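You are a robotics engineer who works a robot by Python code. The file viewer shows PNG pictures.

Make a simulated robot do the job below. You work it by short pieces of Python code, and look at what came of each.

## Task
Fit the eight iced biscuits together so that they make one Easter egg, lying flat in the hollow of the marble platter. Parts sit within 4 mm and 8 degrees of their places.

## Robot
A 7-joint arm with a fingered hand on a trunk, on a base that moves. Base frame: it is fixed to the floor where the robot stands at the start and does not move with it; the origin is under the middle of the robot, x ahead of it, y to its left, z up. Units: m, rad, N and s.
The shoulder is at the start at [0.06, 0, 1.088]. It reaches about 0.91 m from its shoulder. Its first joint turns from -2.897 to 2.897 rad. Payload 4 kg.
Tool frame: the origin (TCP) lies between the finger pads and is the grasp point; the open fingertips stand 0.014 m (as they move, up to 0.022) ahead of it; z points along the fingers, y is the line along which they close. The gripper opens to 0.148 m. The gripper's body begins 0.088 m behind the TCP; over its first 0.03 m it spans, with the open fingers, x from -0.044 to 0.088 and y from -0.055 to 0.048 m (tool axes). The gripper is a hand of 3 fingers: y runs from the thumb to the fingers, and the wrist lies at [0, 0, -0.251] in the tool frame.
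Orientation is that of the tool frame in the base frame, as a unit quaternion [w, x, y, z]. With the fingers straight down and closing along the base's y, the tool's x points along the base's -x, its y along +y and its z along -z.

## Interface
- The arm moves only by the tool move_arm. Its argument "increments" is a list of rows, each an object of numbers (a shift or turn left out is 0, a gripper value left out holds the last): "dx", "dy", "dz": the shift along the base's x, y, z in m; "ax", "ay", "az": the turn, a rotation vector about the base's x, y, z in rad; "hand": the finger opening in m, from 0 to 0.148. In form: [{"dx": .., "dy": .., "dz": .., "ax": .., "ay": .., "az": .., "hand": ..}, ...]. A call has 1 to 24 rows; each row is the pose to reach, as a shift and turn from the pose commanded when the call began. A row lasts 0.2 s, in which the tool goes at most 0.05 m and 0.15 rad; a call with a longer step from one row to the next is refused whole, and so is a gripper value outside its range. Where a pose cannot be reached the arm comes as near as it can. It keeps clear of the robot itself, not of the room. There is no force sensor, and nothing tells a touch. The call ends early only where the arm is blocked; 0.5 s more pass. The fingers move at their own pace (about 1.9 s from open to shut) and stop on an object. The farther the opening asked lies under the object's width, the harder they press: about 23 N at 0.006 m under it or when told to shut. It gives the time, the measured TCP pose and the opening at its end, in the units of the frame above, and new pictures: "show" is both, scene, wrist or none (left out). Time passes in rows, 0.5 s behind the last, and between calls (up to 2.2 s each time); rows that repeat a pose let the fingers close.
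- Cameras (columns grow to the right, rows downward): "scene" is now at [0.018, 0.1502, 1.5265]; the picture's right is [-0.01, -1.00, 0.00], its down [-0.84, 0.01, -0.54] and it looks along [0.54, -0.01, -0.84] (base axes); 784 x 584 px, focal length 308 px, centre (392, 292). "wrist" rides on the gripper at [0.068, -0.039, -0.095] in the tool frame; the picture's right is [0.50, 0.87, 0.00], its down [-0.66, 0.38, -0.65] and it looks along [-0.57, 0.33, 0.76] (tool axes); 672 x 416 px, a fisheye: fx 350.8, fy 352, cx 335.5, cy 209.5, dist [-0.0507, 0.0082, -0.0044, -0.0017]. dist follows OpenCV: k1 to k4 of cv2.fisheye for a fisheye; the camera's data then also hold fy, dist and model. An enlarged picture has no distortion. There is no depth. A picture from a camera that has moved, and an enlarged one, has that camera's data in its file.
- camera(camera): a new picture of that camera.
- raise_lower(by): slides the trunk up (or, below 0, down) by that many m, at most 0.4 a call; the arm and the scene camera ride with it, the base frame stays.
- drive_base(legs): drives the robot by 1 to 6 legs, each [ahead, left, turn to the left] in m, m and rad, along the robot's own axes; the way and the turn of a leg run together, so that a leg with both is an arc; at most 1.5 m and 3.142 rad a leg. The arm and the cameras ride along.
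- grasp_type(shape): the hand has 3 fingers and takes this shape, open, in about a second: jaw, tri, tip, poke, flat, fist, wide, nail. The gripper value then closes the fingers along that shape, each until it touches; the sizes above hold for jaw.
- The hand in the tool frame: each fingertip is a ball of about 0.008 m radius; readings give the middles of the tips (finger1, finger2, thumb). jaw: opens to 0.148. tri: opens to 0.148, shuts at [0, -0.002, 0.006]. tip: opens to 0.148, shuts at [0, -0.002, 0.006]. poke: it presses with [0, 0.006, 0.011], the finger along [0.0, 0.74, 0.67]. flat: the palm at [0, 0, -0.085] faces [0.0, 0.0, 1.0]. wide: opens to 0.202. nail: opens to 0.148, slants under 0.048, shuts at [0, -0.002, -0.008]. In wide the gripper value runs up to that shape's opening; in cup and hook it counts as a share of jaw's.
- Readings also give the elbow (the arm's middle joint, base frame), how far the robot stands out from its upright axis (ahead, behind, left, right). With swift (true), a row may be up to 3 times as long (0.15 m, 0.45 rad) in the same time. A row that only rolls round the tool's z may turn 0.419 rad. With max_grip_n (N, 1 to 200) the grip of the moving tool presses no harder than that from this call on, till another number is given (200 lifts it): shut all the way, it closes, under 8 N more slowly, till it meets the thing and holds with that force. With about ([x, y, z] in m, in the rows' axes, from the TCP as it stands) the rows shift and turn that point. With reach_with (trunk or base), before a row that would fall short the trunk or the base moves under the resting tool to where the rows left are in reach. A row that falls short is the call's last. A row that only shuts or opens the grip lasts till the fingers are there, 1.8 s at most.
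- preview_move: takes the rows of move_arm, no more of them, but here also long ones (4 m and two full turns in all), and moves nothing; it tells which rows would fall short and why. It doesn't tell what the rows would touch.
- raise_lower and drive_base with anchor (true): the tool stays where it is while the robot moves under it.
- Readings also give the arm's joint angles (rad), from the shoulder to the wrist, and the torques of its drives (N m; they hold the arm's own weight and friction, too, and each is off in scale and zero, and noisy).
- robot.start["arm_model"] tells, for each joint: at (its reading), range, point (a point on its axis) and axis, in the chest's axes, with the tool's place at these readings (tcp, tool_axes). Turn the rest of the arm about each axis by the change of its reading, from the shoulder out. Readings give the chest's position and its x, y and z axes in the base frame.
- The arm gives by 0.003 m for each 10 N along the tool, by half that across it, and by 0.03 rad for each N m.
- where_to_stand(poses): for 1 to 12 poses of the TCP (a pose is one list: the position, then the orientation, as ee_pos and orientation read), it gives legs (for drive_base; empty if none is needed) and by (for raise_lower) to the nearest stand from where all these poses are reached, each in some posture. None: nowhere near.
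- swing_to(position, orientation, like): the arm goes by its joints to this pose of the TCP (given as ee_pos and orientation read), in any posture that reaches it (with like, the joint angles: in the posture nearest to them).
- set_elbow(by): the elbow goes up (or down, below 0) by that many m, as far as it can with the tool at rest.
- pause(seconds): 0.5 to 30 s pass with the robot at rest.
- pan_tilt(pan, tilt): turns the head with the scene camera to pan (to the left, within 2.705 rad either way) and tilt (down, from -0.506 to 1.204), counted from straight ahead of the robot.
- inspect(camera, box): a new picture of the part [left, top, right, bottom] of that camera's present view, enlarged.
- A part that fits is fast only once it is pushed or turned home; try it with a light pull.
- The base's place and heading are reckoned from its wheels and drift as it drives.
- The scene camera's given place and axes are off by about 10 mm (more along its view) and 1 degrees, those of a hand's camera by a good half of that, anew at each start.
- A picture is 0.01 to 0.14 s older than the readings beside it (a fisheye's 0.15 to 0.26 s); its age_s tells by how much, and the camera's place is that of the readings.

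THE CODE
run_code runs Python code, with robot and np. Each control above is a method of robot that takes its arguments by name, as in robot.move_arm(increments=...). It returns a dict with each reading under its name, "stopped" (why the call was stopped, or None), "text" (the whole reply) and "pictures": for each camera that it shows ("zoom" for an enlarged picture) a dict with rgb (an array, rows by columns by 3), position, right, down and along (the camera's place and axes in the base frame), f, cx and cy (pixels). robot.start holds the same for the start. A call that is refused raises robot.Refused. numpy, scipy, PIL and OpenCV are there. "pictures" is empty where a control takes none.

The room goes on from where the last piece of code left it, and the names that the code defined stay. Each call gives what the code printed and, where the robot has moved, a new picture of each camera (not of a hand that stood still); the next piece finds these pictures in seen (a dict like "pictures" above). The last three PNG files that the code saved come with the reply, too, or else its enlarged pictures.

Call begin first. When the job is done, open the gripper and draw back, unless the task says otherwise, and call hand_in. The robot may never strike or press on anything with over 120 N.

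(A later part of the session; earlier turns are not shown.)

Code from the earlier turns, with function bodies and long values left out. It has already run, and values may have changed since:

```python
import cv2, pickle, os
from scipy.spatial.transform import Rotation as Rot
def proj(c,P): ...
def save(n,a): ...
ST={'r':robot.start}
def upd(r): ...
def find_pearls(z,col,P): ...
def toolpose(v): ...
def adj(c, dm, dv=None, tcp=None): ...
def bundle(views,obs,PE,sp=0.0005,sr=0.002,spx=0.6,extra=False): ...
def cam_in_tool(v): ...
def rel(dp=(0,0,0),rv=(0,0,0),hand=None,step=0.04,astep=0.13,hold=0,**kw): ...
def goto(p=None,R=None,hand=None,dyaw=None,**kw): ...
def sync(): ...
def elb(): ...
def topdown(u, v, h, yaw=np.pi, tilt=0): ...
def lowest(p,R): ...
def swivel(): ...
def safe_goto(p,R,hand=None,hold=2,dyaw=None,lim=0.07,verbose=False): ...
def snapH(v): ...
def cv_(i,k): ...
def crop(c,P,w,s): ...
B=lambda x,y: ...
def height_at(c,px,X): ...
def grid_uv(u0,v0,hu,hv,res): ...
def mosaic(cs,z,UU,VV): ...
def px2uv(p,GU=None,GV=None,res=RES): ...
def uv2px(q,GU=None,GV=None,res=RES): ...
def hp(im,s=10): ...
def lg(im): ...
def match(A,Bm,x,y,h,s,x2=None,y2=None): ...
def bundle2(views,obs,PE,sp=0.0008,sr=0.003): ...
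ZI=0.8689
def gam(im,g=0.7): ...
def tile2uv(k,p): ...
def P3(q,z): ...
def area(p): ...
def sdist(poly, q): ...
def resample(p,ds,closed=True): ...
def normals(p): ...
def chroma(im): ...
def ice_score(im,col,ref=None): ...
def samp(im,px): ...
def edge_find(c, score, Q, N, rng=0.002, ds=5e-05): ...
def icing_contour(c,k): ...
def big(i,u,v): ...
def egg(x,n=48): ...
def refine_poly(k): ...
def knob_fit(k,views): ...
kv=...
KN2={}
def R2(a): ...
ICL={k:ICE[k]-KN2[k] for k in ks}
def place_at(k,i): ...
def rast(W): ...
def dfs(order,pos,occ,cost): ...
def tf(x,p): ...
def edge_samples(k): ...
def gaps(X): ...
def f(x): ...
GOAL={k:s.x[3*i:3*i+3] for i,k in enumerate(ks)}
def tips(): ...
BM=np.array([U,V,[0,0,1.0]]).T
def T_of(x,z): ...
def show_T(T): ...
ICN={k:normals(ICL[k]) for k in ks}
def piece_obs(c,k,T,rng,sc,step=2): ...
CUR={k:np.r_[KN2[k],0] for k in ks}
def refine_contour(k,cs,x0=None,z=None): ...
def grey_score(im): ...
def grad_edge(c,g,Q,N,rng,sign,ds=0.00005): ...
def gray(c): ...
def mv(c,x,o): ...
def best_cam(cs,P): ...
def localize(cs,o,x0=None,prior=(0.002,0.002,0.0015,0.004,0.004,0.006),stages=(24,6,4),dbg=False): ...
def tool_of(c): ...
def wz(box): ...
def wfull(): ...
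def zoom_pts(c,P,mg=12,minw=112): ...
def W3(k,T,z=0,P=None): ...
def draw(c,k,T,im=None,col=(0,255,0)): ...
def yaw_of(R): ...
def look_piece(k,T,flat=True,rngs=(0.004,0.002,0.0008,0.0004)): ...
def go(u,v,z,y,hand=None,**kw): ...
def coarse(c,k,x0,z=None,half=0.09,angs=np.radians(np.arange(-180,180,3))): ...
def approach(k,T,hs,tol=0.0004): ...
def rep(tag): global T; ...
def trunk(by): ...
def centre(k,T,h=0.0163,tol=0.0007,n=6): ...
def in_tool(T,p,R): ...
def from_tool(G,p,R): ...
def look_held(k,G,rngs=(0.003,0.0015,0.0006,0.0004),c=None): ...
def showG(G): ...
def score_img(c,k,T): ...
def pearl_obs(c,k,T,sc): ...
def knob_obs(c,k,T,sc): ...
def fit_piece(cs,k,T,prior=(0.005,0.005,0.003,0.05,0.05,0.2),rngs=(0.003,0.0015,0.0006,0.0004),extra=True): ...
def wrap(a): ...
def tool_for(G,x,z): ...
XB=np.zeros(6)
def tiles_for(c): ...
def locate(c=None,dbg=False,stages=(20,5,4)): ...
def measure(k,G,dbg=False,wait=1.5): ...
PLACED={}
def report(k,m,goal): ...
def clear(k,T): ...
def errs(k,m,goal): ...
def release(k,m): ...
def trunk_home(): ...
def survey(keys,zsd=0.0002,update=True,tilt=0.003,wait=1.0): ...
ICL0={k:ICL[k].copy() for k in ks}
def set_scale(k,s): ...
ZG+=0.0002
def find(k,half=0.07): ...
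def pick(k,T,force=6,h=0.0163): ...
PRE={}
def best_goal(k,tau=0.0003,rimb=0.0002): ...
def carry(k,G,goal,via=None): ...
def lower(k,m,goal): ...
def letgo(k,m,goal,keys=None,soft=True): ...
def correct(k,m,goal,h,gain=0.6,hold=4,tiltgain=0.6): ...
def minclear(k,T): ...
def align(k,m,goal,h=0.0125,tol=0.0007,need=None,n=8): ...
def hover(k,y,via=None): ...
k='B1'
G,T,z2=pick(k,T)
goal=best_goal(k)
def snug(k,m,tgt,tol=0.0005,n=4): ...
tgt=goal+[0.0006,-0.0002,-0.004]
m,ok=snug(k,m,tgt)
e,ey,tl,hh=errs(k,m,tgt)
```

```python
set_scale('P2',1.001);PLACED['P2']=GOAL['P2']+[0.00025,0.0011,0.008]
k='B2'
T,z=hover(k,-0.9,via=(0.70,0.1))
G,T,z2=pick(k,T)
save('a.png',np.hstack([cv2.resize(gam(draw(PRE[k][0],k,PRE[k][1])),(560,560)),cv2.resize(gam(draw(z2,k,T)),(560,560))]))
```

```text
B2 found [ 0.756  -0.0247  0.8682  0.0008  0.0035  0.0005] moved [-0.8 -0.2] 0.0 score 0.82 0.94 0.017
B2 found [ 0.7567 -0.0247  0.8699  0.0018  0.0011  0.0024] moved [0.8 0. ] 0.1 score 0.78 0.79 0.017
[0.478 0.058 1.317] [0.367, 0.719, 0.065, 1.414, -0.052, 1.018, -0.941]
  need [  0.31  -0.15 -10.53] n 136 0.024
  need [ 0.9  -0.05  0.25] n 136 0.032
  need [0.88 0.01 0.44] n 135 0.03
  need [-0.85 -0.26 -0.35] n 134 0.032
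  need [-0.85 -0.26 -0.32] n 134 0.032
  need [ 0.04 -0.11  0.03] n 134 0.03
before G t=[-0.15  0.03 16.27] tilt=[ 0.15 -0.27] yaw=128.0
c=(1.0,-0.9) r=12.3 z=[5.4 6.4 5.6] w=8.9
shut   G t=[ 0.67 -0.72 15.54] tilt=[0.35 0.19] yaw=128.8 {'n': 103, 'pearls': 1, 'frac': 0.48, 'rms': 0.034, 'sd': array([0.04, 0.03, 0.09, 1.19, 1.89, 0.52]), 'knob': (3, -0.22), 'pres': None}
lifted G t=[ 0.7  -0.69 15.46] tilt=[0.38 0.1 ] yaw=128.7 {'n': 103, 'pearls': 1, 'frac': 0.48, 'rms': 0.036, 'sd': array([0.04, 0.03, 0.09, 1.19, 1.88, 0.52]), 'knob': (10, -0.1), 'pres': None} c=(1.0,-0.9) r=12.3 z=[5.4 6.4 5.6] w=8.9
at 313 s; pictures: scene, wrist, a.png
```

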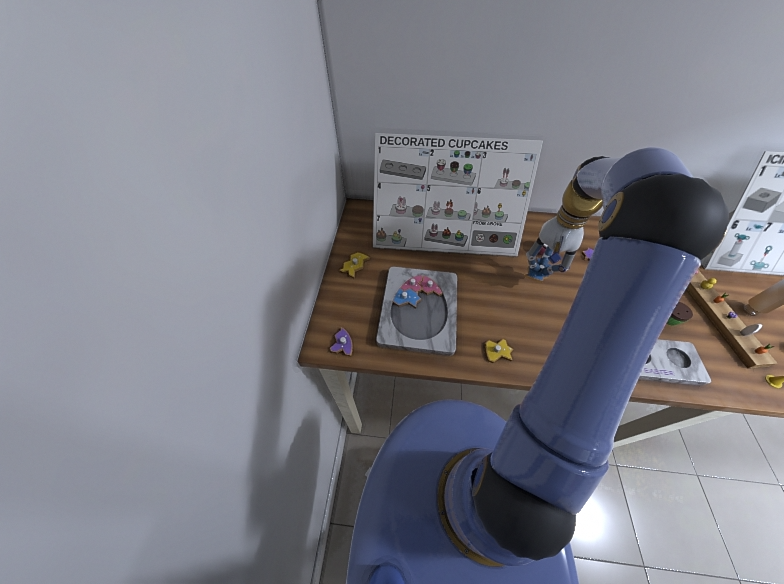

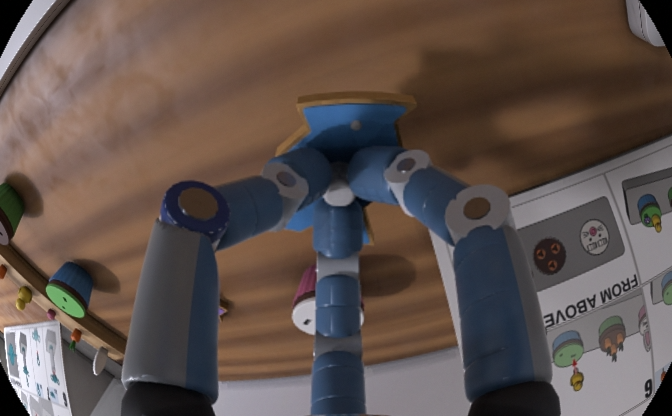

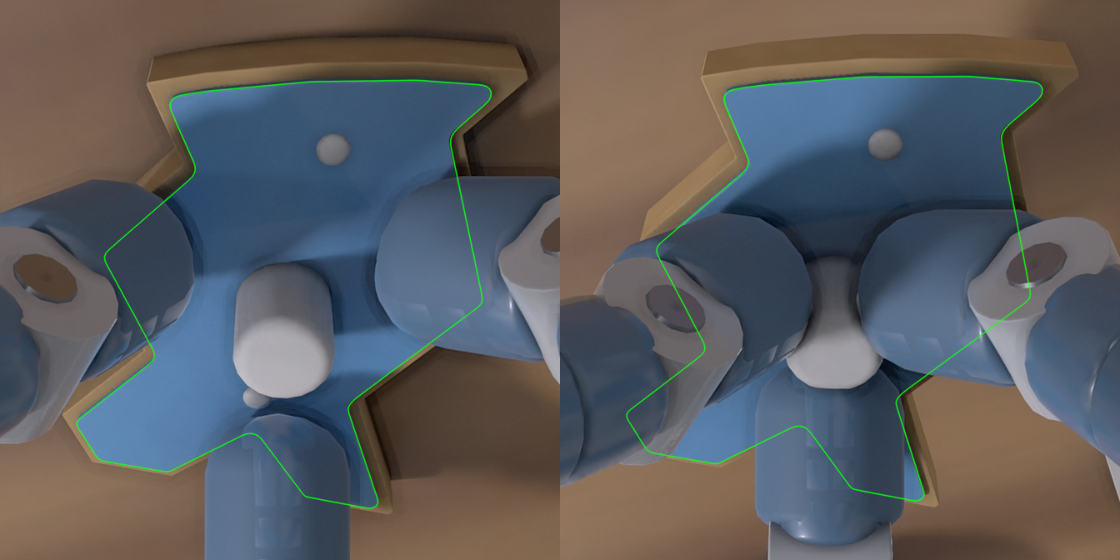

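```python
goal=best_goal(k)
m=carry(k,G,goal,via=(0.69,0.05))
m,ok=align(k,m,goal,n=8);print(ok)
if ok: m=lower(k,m,goal)
save('a.png',gam(draw(m['z'],k,m['T'])))
```

```text
goal B2 [0.32 0.41 0.1 ] {'rim': 1.58, '(Y1)': 1.17, 'P1': 0.9, 'B1': 1.05, 'P2': 1.42, '(Y2)': 1.48} min gap of all 0.75
yaw -0.9 -> 1.2799321720094246
[0.425 0.118 1.368] [0.251, 0.485, 0.597, 1.946, -0.372, 0.813, -2.285]
B2 err [-2.44  0.28] yaw 0.13 tilt [-1.6  0.5] h 20.50 clear {'rim': 2.46, '(Y1)': -1.06, 'P1': 3.08, 'B1': -0.99, 'P2': 3.35, '(Y2)': -0.6} 19.65 21.54 | G t=[ 0.94 -0.66 15.71] tilt=[-0.02  1.36] yaw=128.6 n 108 1 0.063 [596, 181, 81] [0.04, 0.13, 0.25]
B2 err [0.19 1.1 ] yaw 0.45 tilt [-0.3  0.6] h 11.81 clear {'rim': 2.61, '(Y1)': 0.74, 'P1': 0.53, 'B1': 0.16, 'P2': 0.8, '(Y2)': 1.76} 11.47 12.4 | G t=[ 1.05 -0.43 15.63] tilt=[-0.62  1.21] yaw=128.3 n 109 1 0.072 [602, 179, 84] [0.04, 0.13, 0.21]
B2 err [-0.34  0.52] yaw -0.36 tilt [-0.6 -1.8] h 12.30 clear {'rim': 2.13, '(Y1)': 0.5, 'P1': 1.49, 'B1': 0.66, 'P2': 1.32, '(Y2)': 1.63} 11.11 13.9 | G t=[ 0.54 -0.24 15.39] tilt=[1.79 0.76] yaw=129.1 n 106 1 0.055 [602, 179, 84] [0.04, 0.11, 0.17]
B2 err [-0.4  -0.52] yaw -0.45 tilt [0.9 1.1] h 12.58 clear {'rim': 1.18, '(Y1)': 0.91, 'P1': 0.95, 'B1': 1.37, 'P2': 1.9, '(Y2)': 1.11} 11.73 13.83 | G t=[ 0.71 -0.46 15.5 ] tilt=[-0.03  0.16] yaw=129.2 n 108 1 0.065 [584, 179, 84] [0.04, 0.11, 0.24]
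True
B2 err [-0.39 -0.51] yaw -0.46 tilt [0.9 1.1] h 4.03 clear {'rim': 1.18, '(Y1)': 0.92, 'P1': 0.94, 'B1': 1.37, 'P2': 1.89, '(Y2)': 1.13} 3.17 5.28 | G t=[ 0.68 -0.46 15.56] tilt=[-0.04  0.17] yaw=129.2 n 109 1 0.065 [590, 177, 84] [0.04, 0.12, 0.23]
B2 err [-0.09 -0.21] yaw -0.11 tilt [-0. -0.] h -0.04 clear {'rim': 1.41, '(Y1)': 1.21, 'P1': 0.86, 'B1': 1.19, 'P2': 1.57, '(Y2)': 1.38} 0.14 0.19 | G t=[ 0.61 -0.44 15.59] tilt=[1.31 0.76] yaw=128.8 n 108 1 0.066 [604, 181, 84] [0.04, 0.13, 0.22]
at 334 s; pictures: scene, wrist, a.png
```

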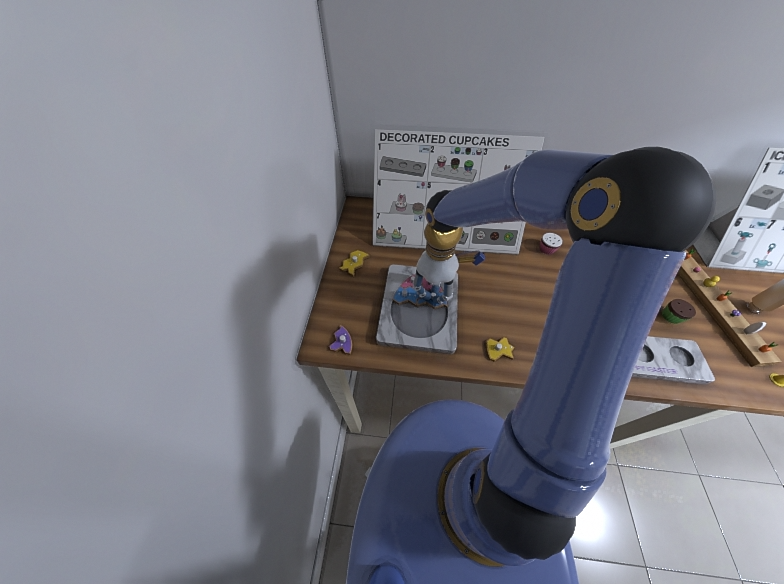

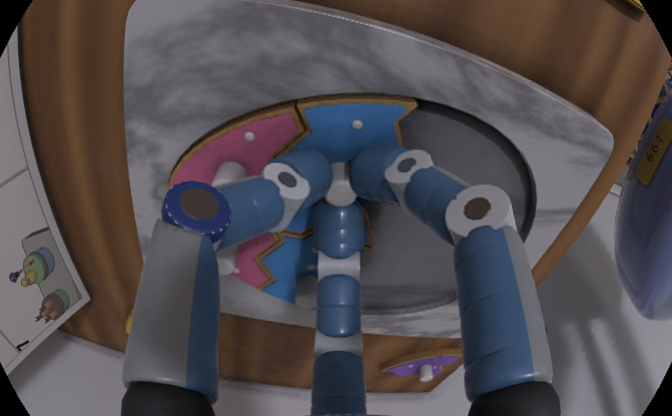

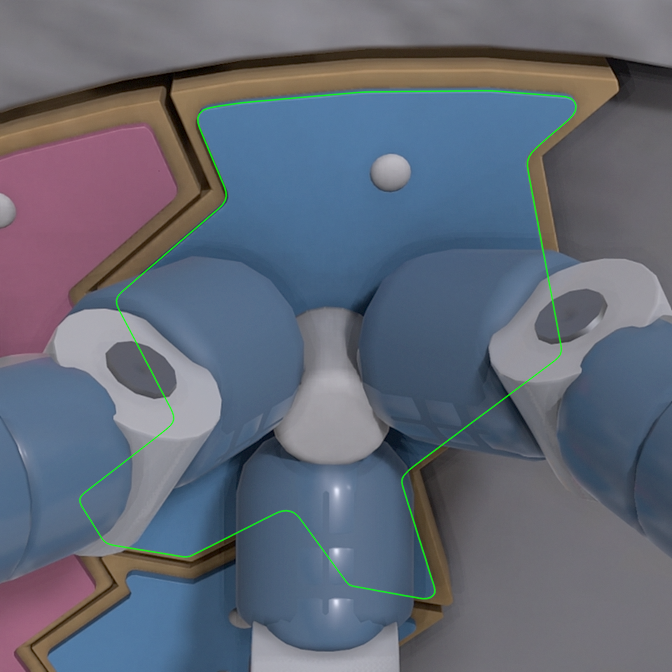

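```python
tgt=goal+[0.0005,0.0001,0]
m,ok=snug(k,m,tgt,n=3);print(ok)
e,ey,tl,hh=errs(k,m,tgt)
if np.linalg.norm(e)<0.0008 and hh<0.001:
    ims=letgo(k,m,goal);save('a.png',cv2.resize(np.hstack(ims),None,fx=0.75,fy=0.75,interpolation=cv2.INTER_AREA))
else: save('a.png',gam(draw(m['z'],k,m['T'])))
```

```text
B2 err [-0.69 -0.32] yaw 0.63 tilt [-0. -0.] h 0.03 clear {'rim': 1.54, '(Y1)': 1.08, 'P1': 0.9, 'B1': 0.7, 'P2': 1.89, '(Y2)': 0.71} 0.19 0.26 | G t=[ 0.64 -0.35 15.51] tilt=[1.33 0.75] yaw=128.1 n 109 1 0.066 [606, 178, 84] [0.04, 0.13, 0.23]
B2 err [ 0.36 -0.34] yaw -0.04 tilt [-0.2  0.9] h 0.62 clear {'rim': 1.02, '(Y1)': 2.04, 'P1': 0.06, 'B1': 1.33, 'P2': 0.82, '(Y2)': 2.14} 0.17 1.34 | G t=[ 0.71 -0.37 15.6 ] tilt=[0.5  1.14] yaw=128.3 n 109 1 0.059 [582, 175, 84] [0.04, 0.11, 0.23]
True
c=(0.4,-0.3) r=19.8 z=[6.4 4.9 6.9] w=23.9
expected [1.15 0.31 0.06]
loc [662, 171, 84] [0.04, 0.14, 0.34] [-0.03, 0.13]
P1 err [0.91 0.36] yaw -0.22 h 0.22 tilt [ 0.  -0.2] {'rim': -0.11, 'B2': 0.73, 'P2': 1.3} frac 0.84 1 0.042 [0.03 0.04 0.1  0.66]
P2 err [0.37 0.89] yaw 0.26 h 0.05 tilt [-0.1 -0.1] {'rim': 0.39, 'P1': 1.21, 'B1': 0.57, 'B2': 0.75} frac 0.35 0 0.019 [0.06 0.07 0.14 1.41]
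B1 err [0.66 0.89] yaw -0.10 h -0.26 tilt [ 0. -0.] {'rim': 0.19, 'B2': 1.17, 'P2': 0.5, '(Y2)': 1.1} frac 0.64 2 0.035 [0.02 0.08 0.1  0.73]
B2 err [1.27 0.35] yaw -0.40 h 0.08 tilt [-0.2 -0. ] {'rim': 1.05, '(Y1)': 1.85, 'P1': 0.56, 'B1': 0.85, 'P2': 0.47, '(Y2)': 2.56} frac 0.9 2 0.043 [0.01 0.03 0.07 0.42]
at 346 s; pictures: scene, wrist, a.png
```

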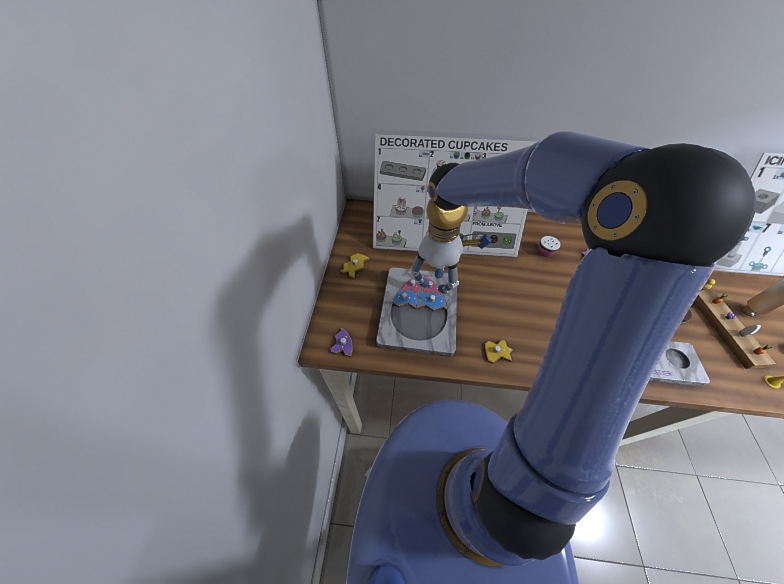

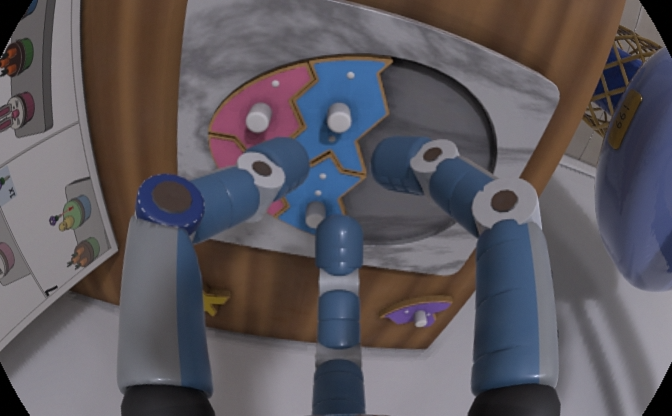

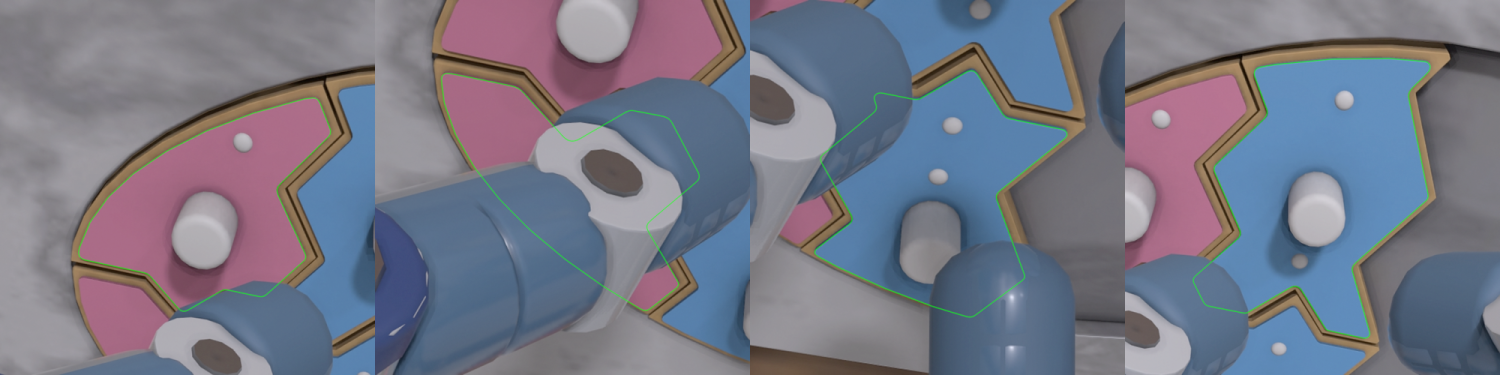

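```python
k='Y2'
go(0.66,0.30,0.97,-0.15,hold=0)
T,z=hover(k,-0.15,via=(0.72,0.42))
G,T,z2=pick(k,T)
def sq(im,n=560): 
    h,w=im.shape[:2];sc=n/max(h,w);o=np.zeros((n,n,3),np.uint8);im=cv2.resize(im,None,fx=sc,fy=sc,interpolation=cv2.INTER_AREA)[:n,:n];o[:im.shape[0],:im.shape[1]]=im;return o
save('a.png',np.hstack([sq(gam(draw(PRE[k][0],k,PRE[k][1]))),sq(gam(draw(z2,k,T)))]))
```

```text
Y2 found [ 0.7643  0.4631  0.8697 -0.0003 -0.0008  0.0058] moved [ 0.7 -0.5] -0.0 score 0.89 0.91 0.056
Y2 found [ 0.7632  0.4625  0.871  -0.0008  0.0002  0.0046] moved [-1.1 -0.7] -0.0 score 0.74 0.72 0.06
[0.511 0.27  1.247] [-0.396, 0.983, 0.311, 0.955, -0.276, 1.246, -0.74]
  need [-1.22 -2.67 -9.  ] n 135 0.073
  need [ 0.18 -0.64 -0.52] n 118 0.065
  need [-0.04  0.13 -0.15] n 114 0.061
before G t=[ 0.04  0.26 16.45] tilt=[ 0.08 -0.37] yaw=171.3
c=(0.2,-0.4) r=12.2 z=[6.5 7.  5.8] w=8.0
shut   G t=[ 0.78  0.24 16.42] tilt=[-0.1  -0.08] yaw=172.0 {'n': 106, 'pearls': 0, 'frac': 0.44, 'rms': 0.065, 'sd': array([0.06, 0.03, 0.1 , 2.13, 2.28, 0.94]), 'knob': (9, -0.2), 'pres': None}
Traceback (most recent call last):
  File "code67", line 5, in <module>
    G,T,z2=pick(k,T)
           ~~~~^^^^^
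  File "code57", line 11, in pick
    assert 0.008<ST['r']['grip_width']<0.015
           ^^^^^^^^^^^^^^^^^^^^^^^^^^^^^^^^^
AssertionError
at 361 s; pictures: scene, wrist, 951_zoom.png, 954_zoom.png, 958_zoom.png
```

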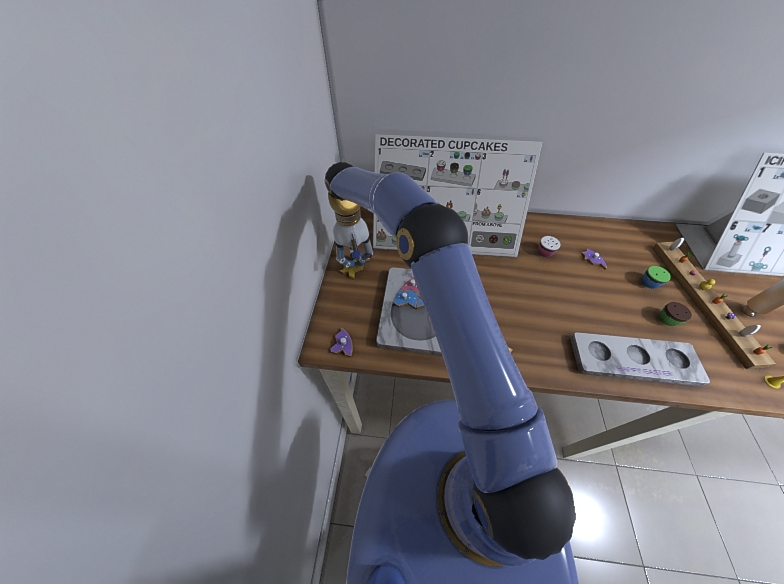

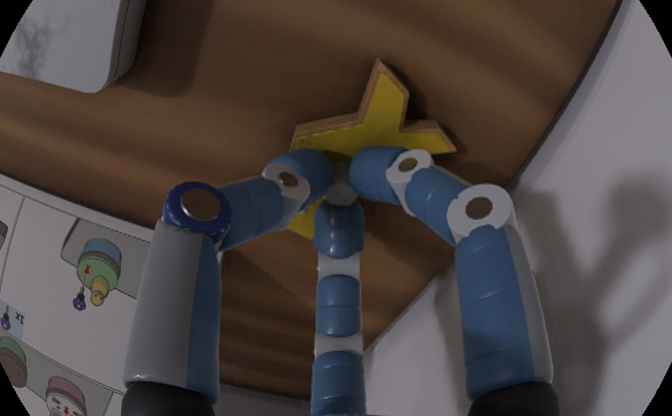

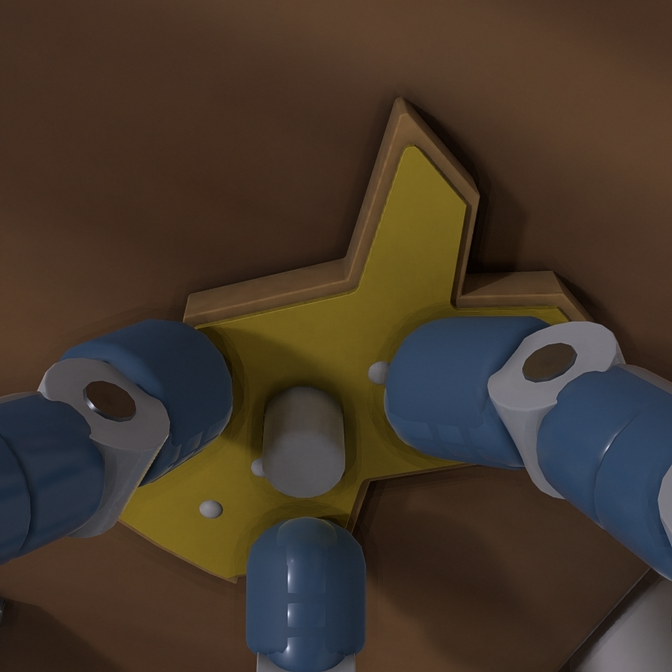

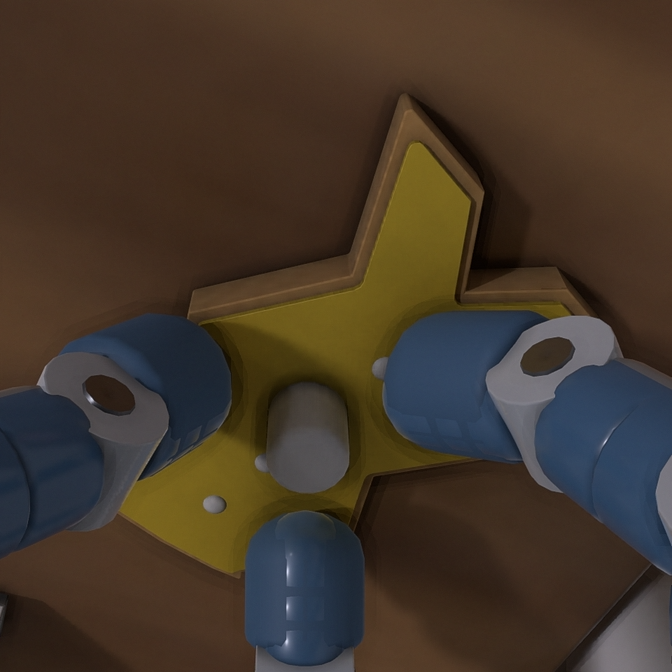

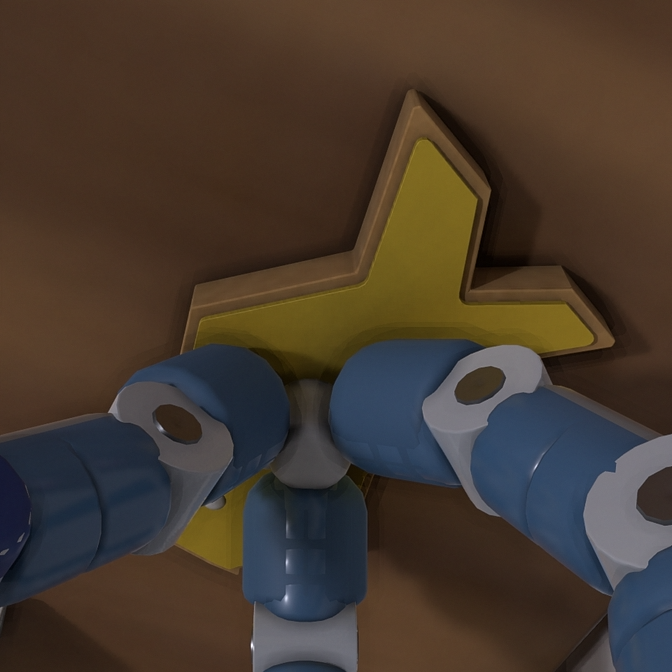

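```python
def sq(im,n=560): 
    h,w=im.shape[:2];sc=n/max(h,w);o=np.zeros((n,n,3),np.uint8);im=cv2.resize(im,None,fx=sc,fy=sc,interpolation=cv2.INTER_AREA)[:n,:n];o[:im.shape[0],:im.shape[1]]=im;return o
def pick(k,T,force=6,h=0.0163):
    T,inf,z,p,R=look_piece(k,T,rngs=(0.003,0.0015,0.0006,0.0004));d=T[1]+[0,0,0.027]-p
    assert inf['frac']>0.2 and inf['rms']<0.12 and np.linalg.norm(d[:2])<0.008
    rel(d,step=0.008,hold=5)
    T,z,p,R=centre(k,T,h=h);d=T[1]+[0,0,h]-p
    assert np.linalg.norm(d[:2])<0.0015 and abs(d[2])<0.001
    G=in_tool(T,p,R);print('before',showG(G));PRE[k]=(z,T,G)
    rel(hand=0.0,max_grip_n=force);upd(robot.pause(seconds=1));print(tips())
    G,T,inf,z=look_held(k,G);print('shut  ',showG(G),inf)
    assert 0.006<ST['r']['grip_width']<0.015
    rel((0,0,0.05),step=0.008,hold=2);upd(robot.pause(seconds=0.5))
    G,T,inf,z=look_held(k,G);print('lifted',showG(G),inf,tips())
    return G,T,z
G=PRE[k][2]
rel((0,0,0.05),step=0.008,hold=2);upd(robot.pause(seconds=0.5))
G,T,inf,z=look_held(k,G);print('lifted',showG(G),inf,tips())
assert abs(G[1][2]-0.016)<0.003 and inf['frac']>0.25
goal=best_goal(k)
m=carry(k,G,goal,via=(0.66,0.36))
m,ok=align(k,m,goal,n=8);print(ok)
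save('a.png',gam(draw(m['z'],k,m['T'])))
```

```text
lifted G t=[ 0.84  0.43 16.29] tilt=[-0.88 -0.82] yaw=172.4 {'n': 109, 'pearls': 0, 'frac': 0.45, 'rms': 0.046, 'sd': array([0.06, 0.03, 0.1 , 2.  , 2.24, 0.92]), 'knob': (11, -0.18), 'pres': None} c=(0.2,-0.4) r=12.2 z=[6.5 5.7 5.8] w=8.0
goal Y2 [0.16 0.38 0.57] {'rim': 0.86, '(Y1)': 0.88, 'B1': 1.08, 'B2': 1.74, '(V1)': 1.39, '(V2)': 0.55} min gap of all 0.83
yaw -0.15 -> 1.845214218181161
[0.424 0.125 1.371] [0.241, 0.496, 0.782, 2.028, -0.487, 0.805, -2.574]
Y2 err [-3.61 -0.89] yaw -0.64 tilt [-2.1  2.2] h 19.52 clear {'rim': 0.77, '(Y1)': -1.89, 'B1': 3.82, '(V1)': -2.26, '(V2)': -2.14} 17.63 22.19 | G t=[ 1.14 -0.15 16.06] tilt=[-2.5   1.25] yaw=173.0 n 112 0 0.127 [548, 214, 0] [0.03, 0.04, nan]
Y2 err [0.87 1.59] yaw 1.34 tilt [-0.8 -1.9] h 13.01 clear {'rim': -0.97, '(Y1)': 0.49, 'B1': -0.14, 'B2': -0.93, '(V1)': 2.2, '(V2)': 0.31} 11.47 14.84 | G t=[ 0.91 -0.53 16.22] tilt=[0.1  1.89] yaw=171.5 n 114 0 0.124 [532, 212, 0] [0.03, 0.04, nan]
Traceback (most recent call last):
  File "code68", line 23, in <module>
    m,ok=align(k,m,goal,n=8);print(ok)
         ~~~~~^^^^^^^^^^^^^^
  File "code61", line 18, in align
    assert m['inf']['n']>25 and m['inf']['rms']<0.12
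           ^^^^^^^^^^^^^^^^^^^^^^^^^^^^^^^^^^^^^^^^^
AssertionError
at 376 s; pictures: scene, wrist, 983_zoom.png, 984_zoom.png, 985_zoom.png
```

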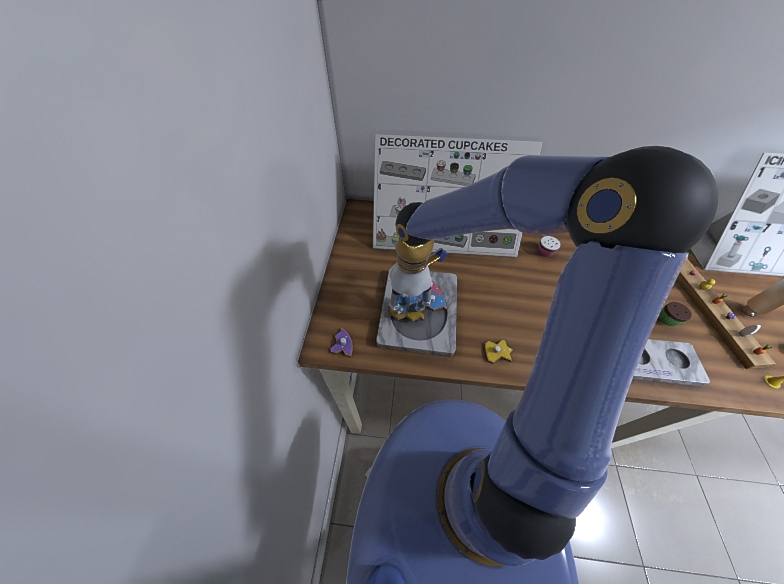

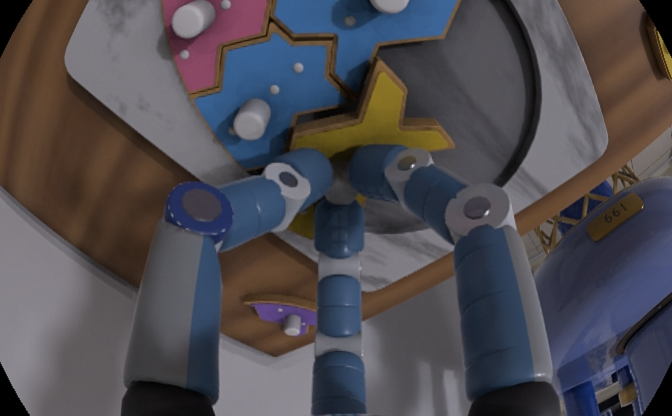

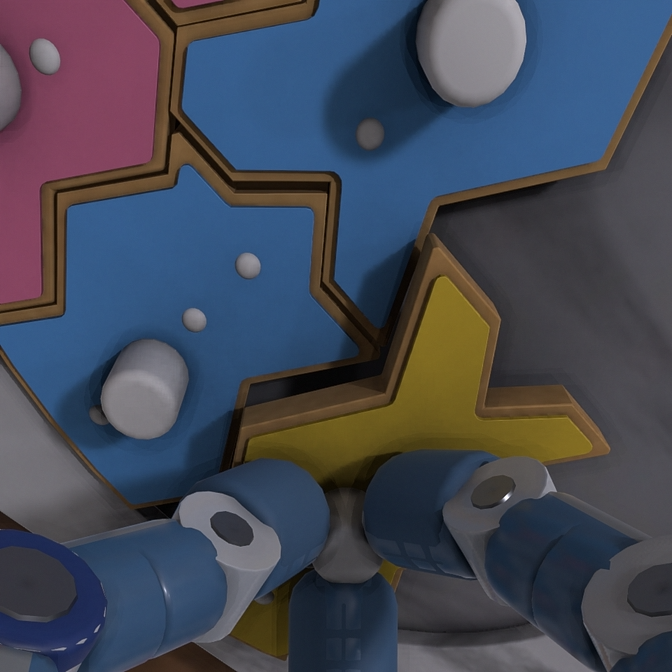

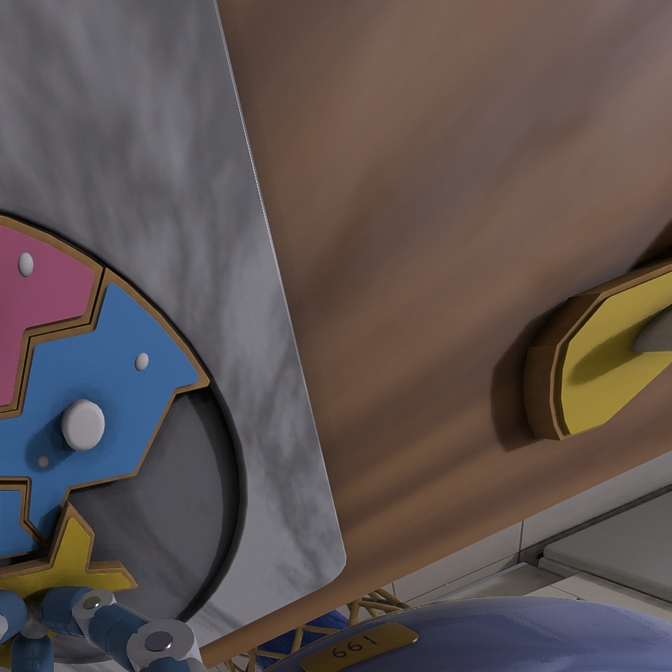

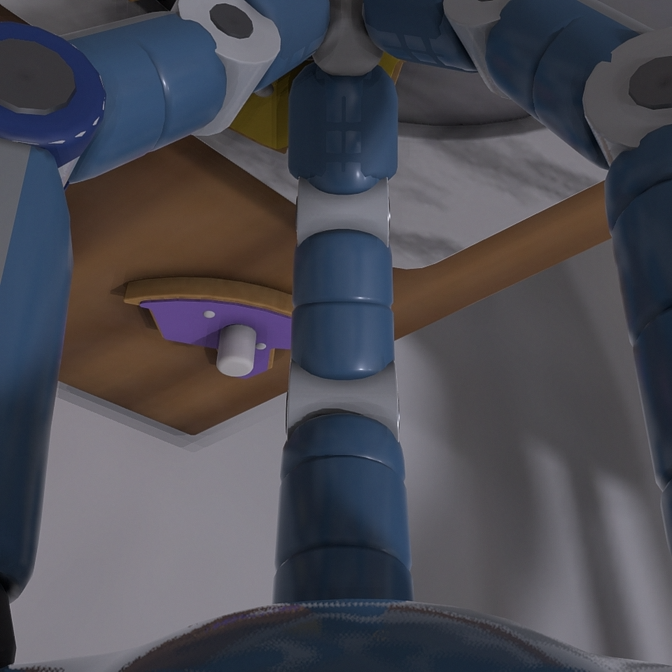

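```python
_score0=score_img
def score_img(c,k,T):
    sc,off,gs=_score0(c,k,T)
    if k[0]!='Y': return sc,off,gs
    im=cv2.GaussianBlur(c['rgb'].astype(np.float32),(0,0),0.9)+1;R_,G_,B_=im[...,0],im[...,1],im[...,2]
    sat=(R_-B_)/(R_+G_+B_);hue=(G_-B_)/np.maximum(R_-B_,1)
    q=(ICL[k]-0.0025*ICN[k]);px=proj(c,np.c_[q,np.zeros(len(q))]@T[0].T+T[1]);s=samp(hue,px[None])[0];ss=samp(sat,px[None])[0]
    ok=(np.abs(s-0.77)<0.08)&(ss>0.2);hi=np.median(s[ok]) if ok.sum()>10 else 0.77
    sc=np.clip((hue-0.52)/(hi-0.52),-0.5,1.3)*np.clip((sat-0.08)/0.1,0,1)
    off=np.where(sat>0.18,np.abs(hue-hi)/(hi-0.52),1.0)
    return sc.astype(np.float32),off.astype(np.float32),gs
for j,vs in (('Y1',kv['Y1']),('Y2',[15])):
    for i in vs: print(j,i,fit_piece(cv_(i,j),j,T_of(np.r_[KN2[j],0],ZI))[1]['rms'],end=' ')
    refine_contour(j,[cv_(i,j) for i in vs],x0=np.r_[KN2[j],0])
    for i in vs: 
        T_,inf=fit_piece(cv_(i,j),j,T_of(np.r_[KN2[j],0],ZI));print(j,i,((show_T(T_)-np.r_[KN2[j],ZI,0,0,0])*1000).round(2),inf['rms'])
    ICL0[j]=ICL[j]/0.998
print('pre',fit_piece(PRE['Y2'][0],'Y2',PRE['Y2'][1])[1])
m=measure(k,G,wait=0.5);report(k,m,goal);print(m['inf'])
save('a.png',np.hstack([gam(draw(m['z'],k,m['T'])),np.repeat((np.clip(score_img(m['z'],k,m['T'])[0],0,1.2)*200).astype(np.uint8)[...,None],3,2)]))
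```

```text
Y1 0 0.048 Y1 7 0.07 Y1 8 0.071 Y1 9 0.07 Y1 10 0.049 Y1 [-0.1357 -0.0717 -0.009   0.0829  0.1518]
Y1 0 [ 0.08 -0.09 -0.08 -3.05 -0.43  2.68] 0.026
Y1 7 [-0.47 -0.18 -0.52 -4.99 -3.27 -2.63] 0.05
Y1 8 [-0.67  0.1  -0.8  -2.1  -0.11 -0.71] 0.042
Y1 9 [-0.24  0.06 -0.38 -0.89 -0.34  1.63] 0.044
Y1 10 [-0.23 -0.16 -0.64 -1.8  -2.01 -1.75] 0.027
Y2 15 0.075 Y2 [-0.2696 -0.1622 -0.0189  0.1143  0.23  ]
Y2 15 [-0.01 -0.08  0.14 -1.42  2.19 15.07] 0.009
pre {'n': 136, 'pearls': 1, 'frac': 0.56, 'rms': 0.043, 'sd': array([0.06, 0.02, 0.1 , 1.03, 1.75, 0.61]), 'knob': (16, -0.23), 'pres': None}
Y2 err [0.22 1.23] yaw 1.00 tilt [ 0.2 -0.8] h 12.69 clear {'rim': -0.48, '(Y1)': 0.95, 'B1': 0.67, 'B2': 0.11, '(V1)': 1.59, '(V2)': 0.06} 12.25 13.45 | G t=[ 0.95 -0.   16.53] tilt=[-0.72  0.65] yaw=171.8 n 115 0 0.049 [534, 204, 0] [0.03, 0.04, nan]
{'n': 115, 'pearls': 0, 'frac': 0.48, 'rms': 0.049, 'sd': array([0.04, 0.05, 0.09, 1.4 , 1.74, 0.71]), 'knob': (11, -0.11), 'pres': None}
at 376 s; pictures: scene, wrist, a.png
```

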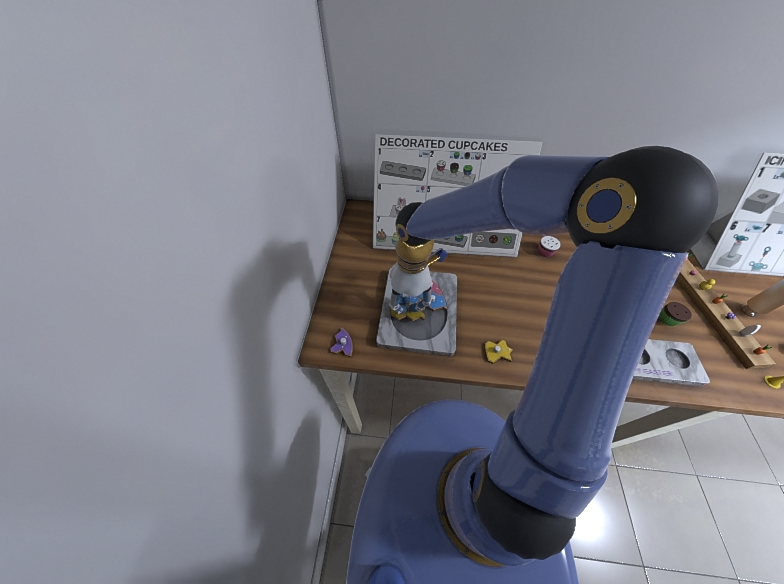

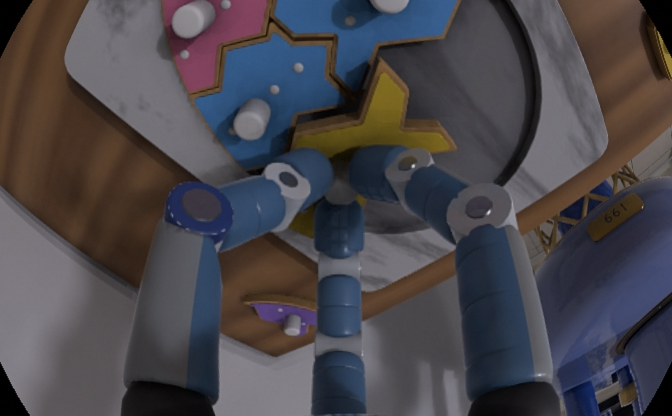

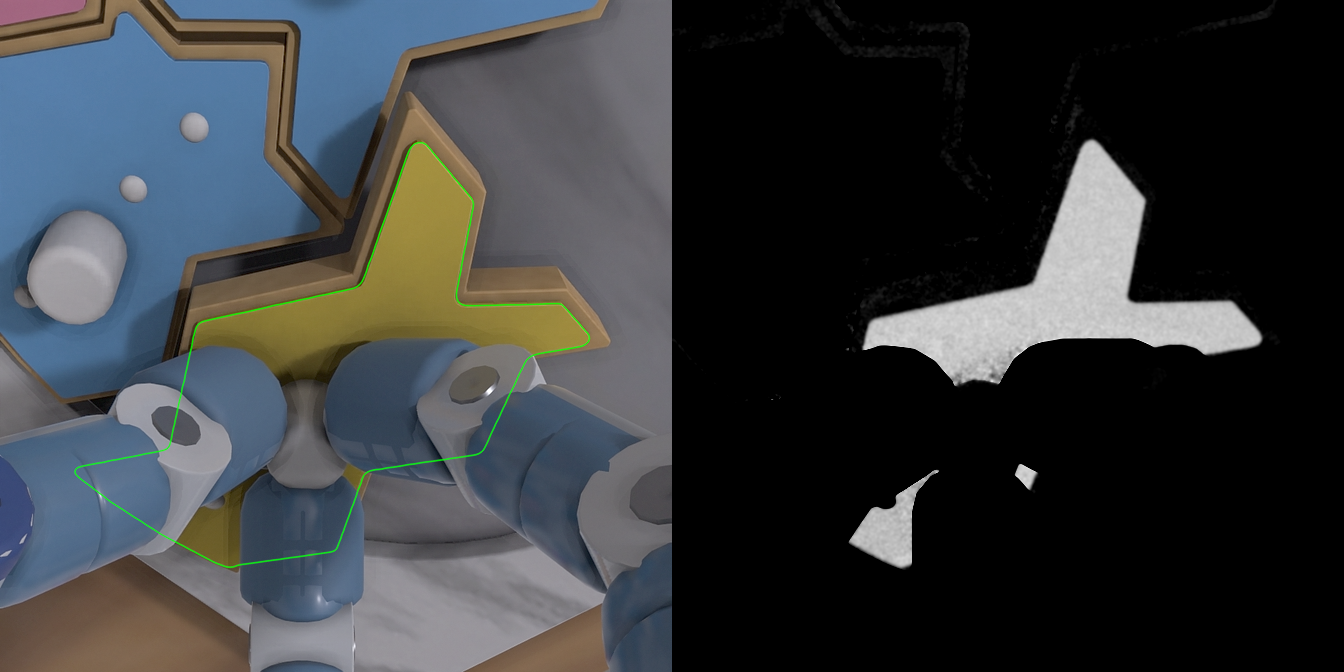

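```python
ICL['Y1']=ICL['Y1']*0.9955;ICL0['Y1']=ICL['Y1']/0.998
g1=goal+[-0.0004,-0.0005,-0.005]
m,ok=align(k,m,g1,need=0.7,n=8);print(ok)
if ok: m=lower(k,m,g1)
save('a.png',gam(draw(m['z'],k,m['T'])))
```

```text
Y2 err [0.58 0.95] yaw -1.51 tilt [-0.  -1.1] h 13.75 clear {'rim': 0.24, '(Y1)': 1.16, 'B1': 0.49, 'B2': 2.55, '(V1)': -0.06, '(V2)': 0.26} 13.08 14.75 | G t=[ 0.83  0.23 16.16] tilt=[-0.39  0.9 ] yaw=173.1 n 114 0 0.051 [560, 200, 0] [0.03, 0.06, nan]
Y2 err [ 0.75 -0.09] yaw 0.64 tilt [-0.1 -1.1] h 13.42 clear {'rim': 1.52, '(Y1)': 0.04, 'B1': 0.42, 'B2': 1.42, '(V1)': 1.54, '(V2)': 0.43} 12.77 14.41 | G t=[ 0.91  0.29 16.16] tilt=[-0.52  1.04] yaw=172.5 n 115 0 0.058 [552, 210, 0] [0.03, 0.05, nan]
Y2 err [0.69 0.04] yaw -0.25 tilt [-0.3 -0.8] h 14.14 clear {'rim': 1.31, '(Y1)': 0.6, 'B1': 0.67, 'B2': 2.16, '(V1)': 1.44, '(V2)': 1.06} 13.64 15.0 | G t=[ 0.79  0.41 16.13] tilt=[-0.79  1.08] yaw=173.4 n 114 0 0.047 [546, 205, 0] [0.03, 0.06, nan]
Y2 err [-0.23 -0.28] yaw 1.02 tilt [-0.5 -0.3] h 11.79 clear {'rim': 1.57, '(Y1)': 0.36, 'B1': 1.11, 'B2': 2.06, '(V1)': 0.65, '(V2)': -0.73} 11.52 12.42 | G t=[ 1.    0.53 16.35] tilt=[-1.31  1.19] yaw=172.1 n 115 0 0.055 [528, 202, 0] [0.03, 0.04, nan]
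Y2 err [0.64 0.62] yaw -0.45 tilt [-0.8 -0.3] h 12.38 clear {'rim': 0.7, '(Y1)': 1.13, 'B1': 1.04, 'B2': 2.1, '(V1)': 1.02, '(V2)': 1.01} 12.03 13.09 | G t=[ 0.97  0.6  16.38] tilt=[-1.4   1.41] yaw=172.8 n 115 0 0.05 [548, 205, 0] [0.03, 0.05, nan]
Y2 err [-0.95  1.09] yaw -3.92 tilt [ 0.1 -1.3] h 12.24 clear {'rim': -0.55, '(Y1)': -1.42, 'B1': -0.01, '(V1)': -3.43, '(V2)': -2.28} 11.38 13.36 | G t=[ 0.49  1.02 16.21] tilt=[-0.21  0.84] yaw=176.2 n 112 0 0.052 [534, 209, 0] [0.03, 0.06, nan]
Y2 err [ 0.75 -0.89] yaw 2.18 tilt [-1.9 -0.4] h 12.05 clear {'rim': 1.87, '(Y1)': -1.55, 'B1': -0.22, 'B2': 0.54, '(V1)': 1.27, '(V2)': -0.45} 11.17 13.23 | G t=[ 0.87  0.19 16.39] tilt=[-1.27  2.64] yaw=174.3 n 114 0 0.046 [522, 201, 0] [0.03, 0.04, nan]
Y2 err [-0.    0.85] yaw 0.10 tilt [-0.7  0.2] h 12.30 clear {'rim': 0.4, '(Y1)': 1.5, 'B1': 1.63, 'B2': 2.09, '(V1)': 0.73, '(V2)': 0.41} 12.12 12.9 | G t=[ 0.89  0.15 16.39] tilt=[-1.21  2.61] yaw=174.3 n 114 0 0.053 [522, 202, 0] [0.03, 0.06, nan]
False
at 398 s; pictures: scene, wrist, a.png
```

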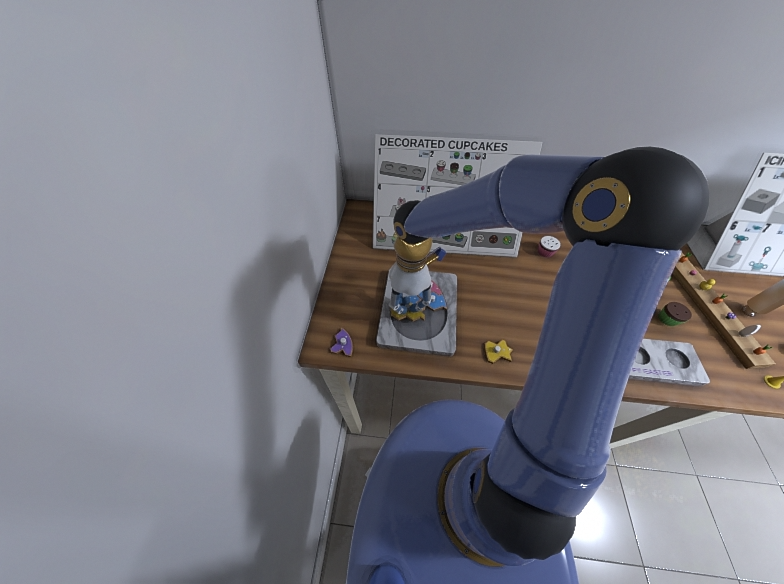

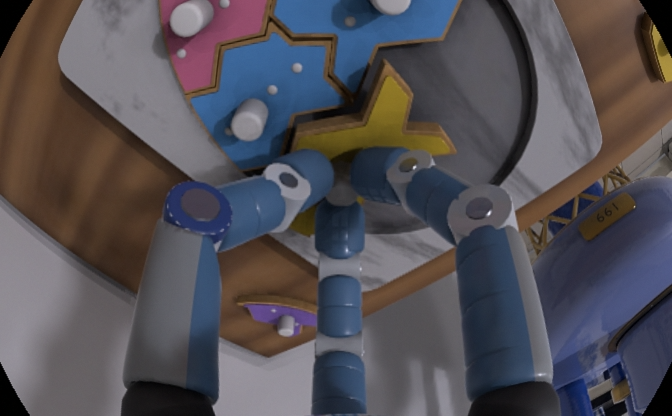

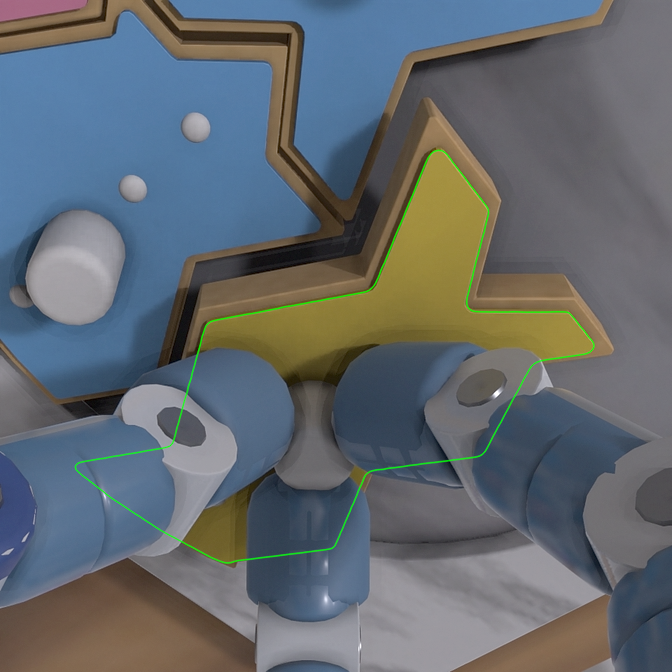

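```python
m=measure(k,m['G'],wait=0.5);report(k,m,goal)
if minclear(k,m['T'])>0.3: m=lower(k,m,goal)
save('a.png',gam(draw(m['z'],k,m['T'])))
```

```text
Y2 err [-0.42  0.21] yaw 0.91 tilt [1.1 0.4] h 12.18 clear {'rim': 0.62, '(Y1)': 0.76, 'B1': 1.39, 'B2': 1.25, '(V1)': 1.4, '(V2)': -0.42} 11.7 13.12 | G t=[ 1.05 -0.09 16.5 ] tilt=[-0.88  0.86] yaw=173.2 n 114 0 0.047 [522, 204, 0] [0.03, 0.05, nan]
Y2 err [-0.2   0.49] yaw 0.69 tilt [ 0.5 -0.7] h 3.77 clear {'rim': 0.39, '(Y1)': 0.95, 'B1': 1.39, 'B2': 1.11, '(V1)': 1.42, '(V2)': 0.03} 3.23 4.61 | G t=[ 0.98 -0.16 16.5 ] tilt=[-0.04  1.72] yaw=173.4 n 114 0 0.047 [502, 199, 0] [0.03, 0.06, nan]
Y2 err [0.16 0.46] yaw 0.01 tilt [ 0.1 -0.3] h 0.10 clear {'rim': 0.46, '(Y1)': 1.08, 'B1': 1.17, 'B2': 1.37, '(V1)': 1.28, '(V2)': 0.76} 0.08 0.5 | G t=[ 1.03 -0.37 16.2 ] tilt=[-0.6   2.02] yaw=174.1 n 114 0 0.054 [486, 203, 0] [0.03, 0.05, nan]
at 402 s; pictures: scene, wrist, a.png
```

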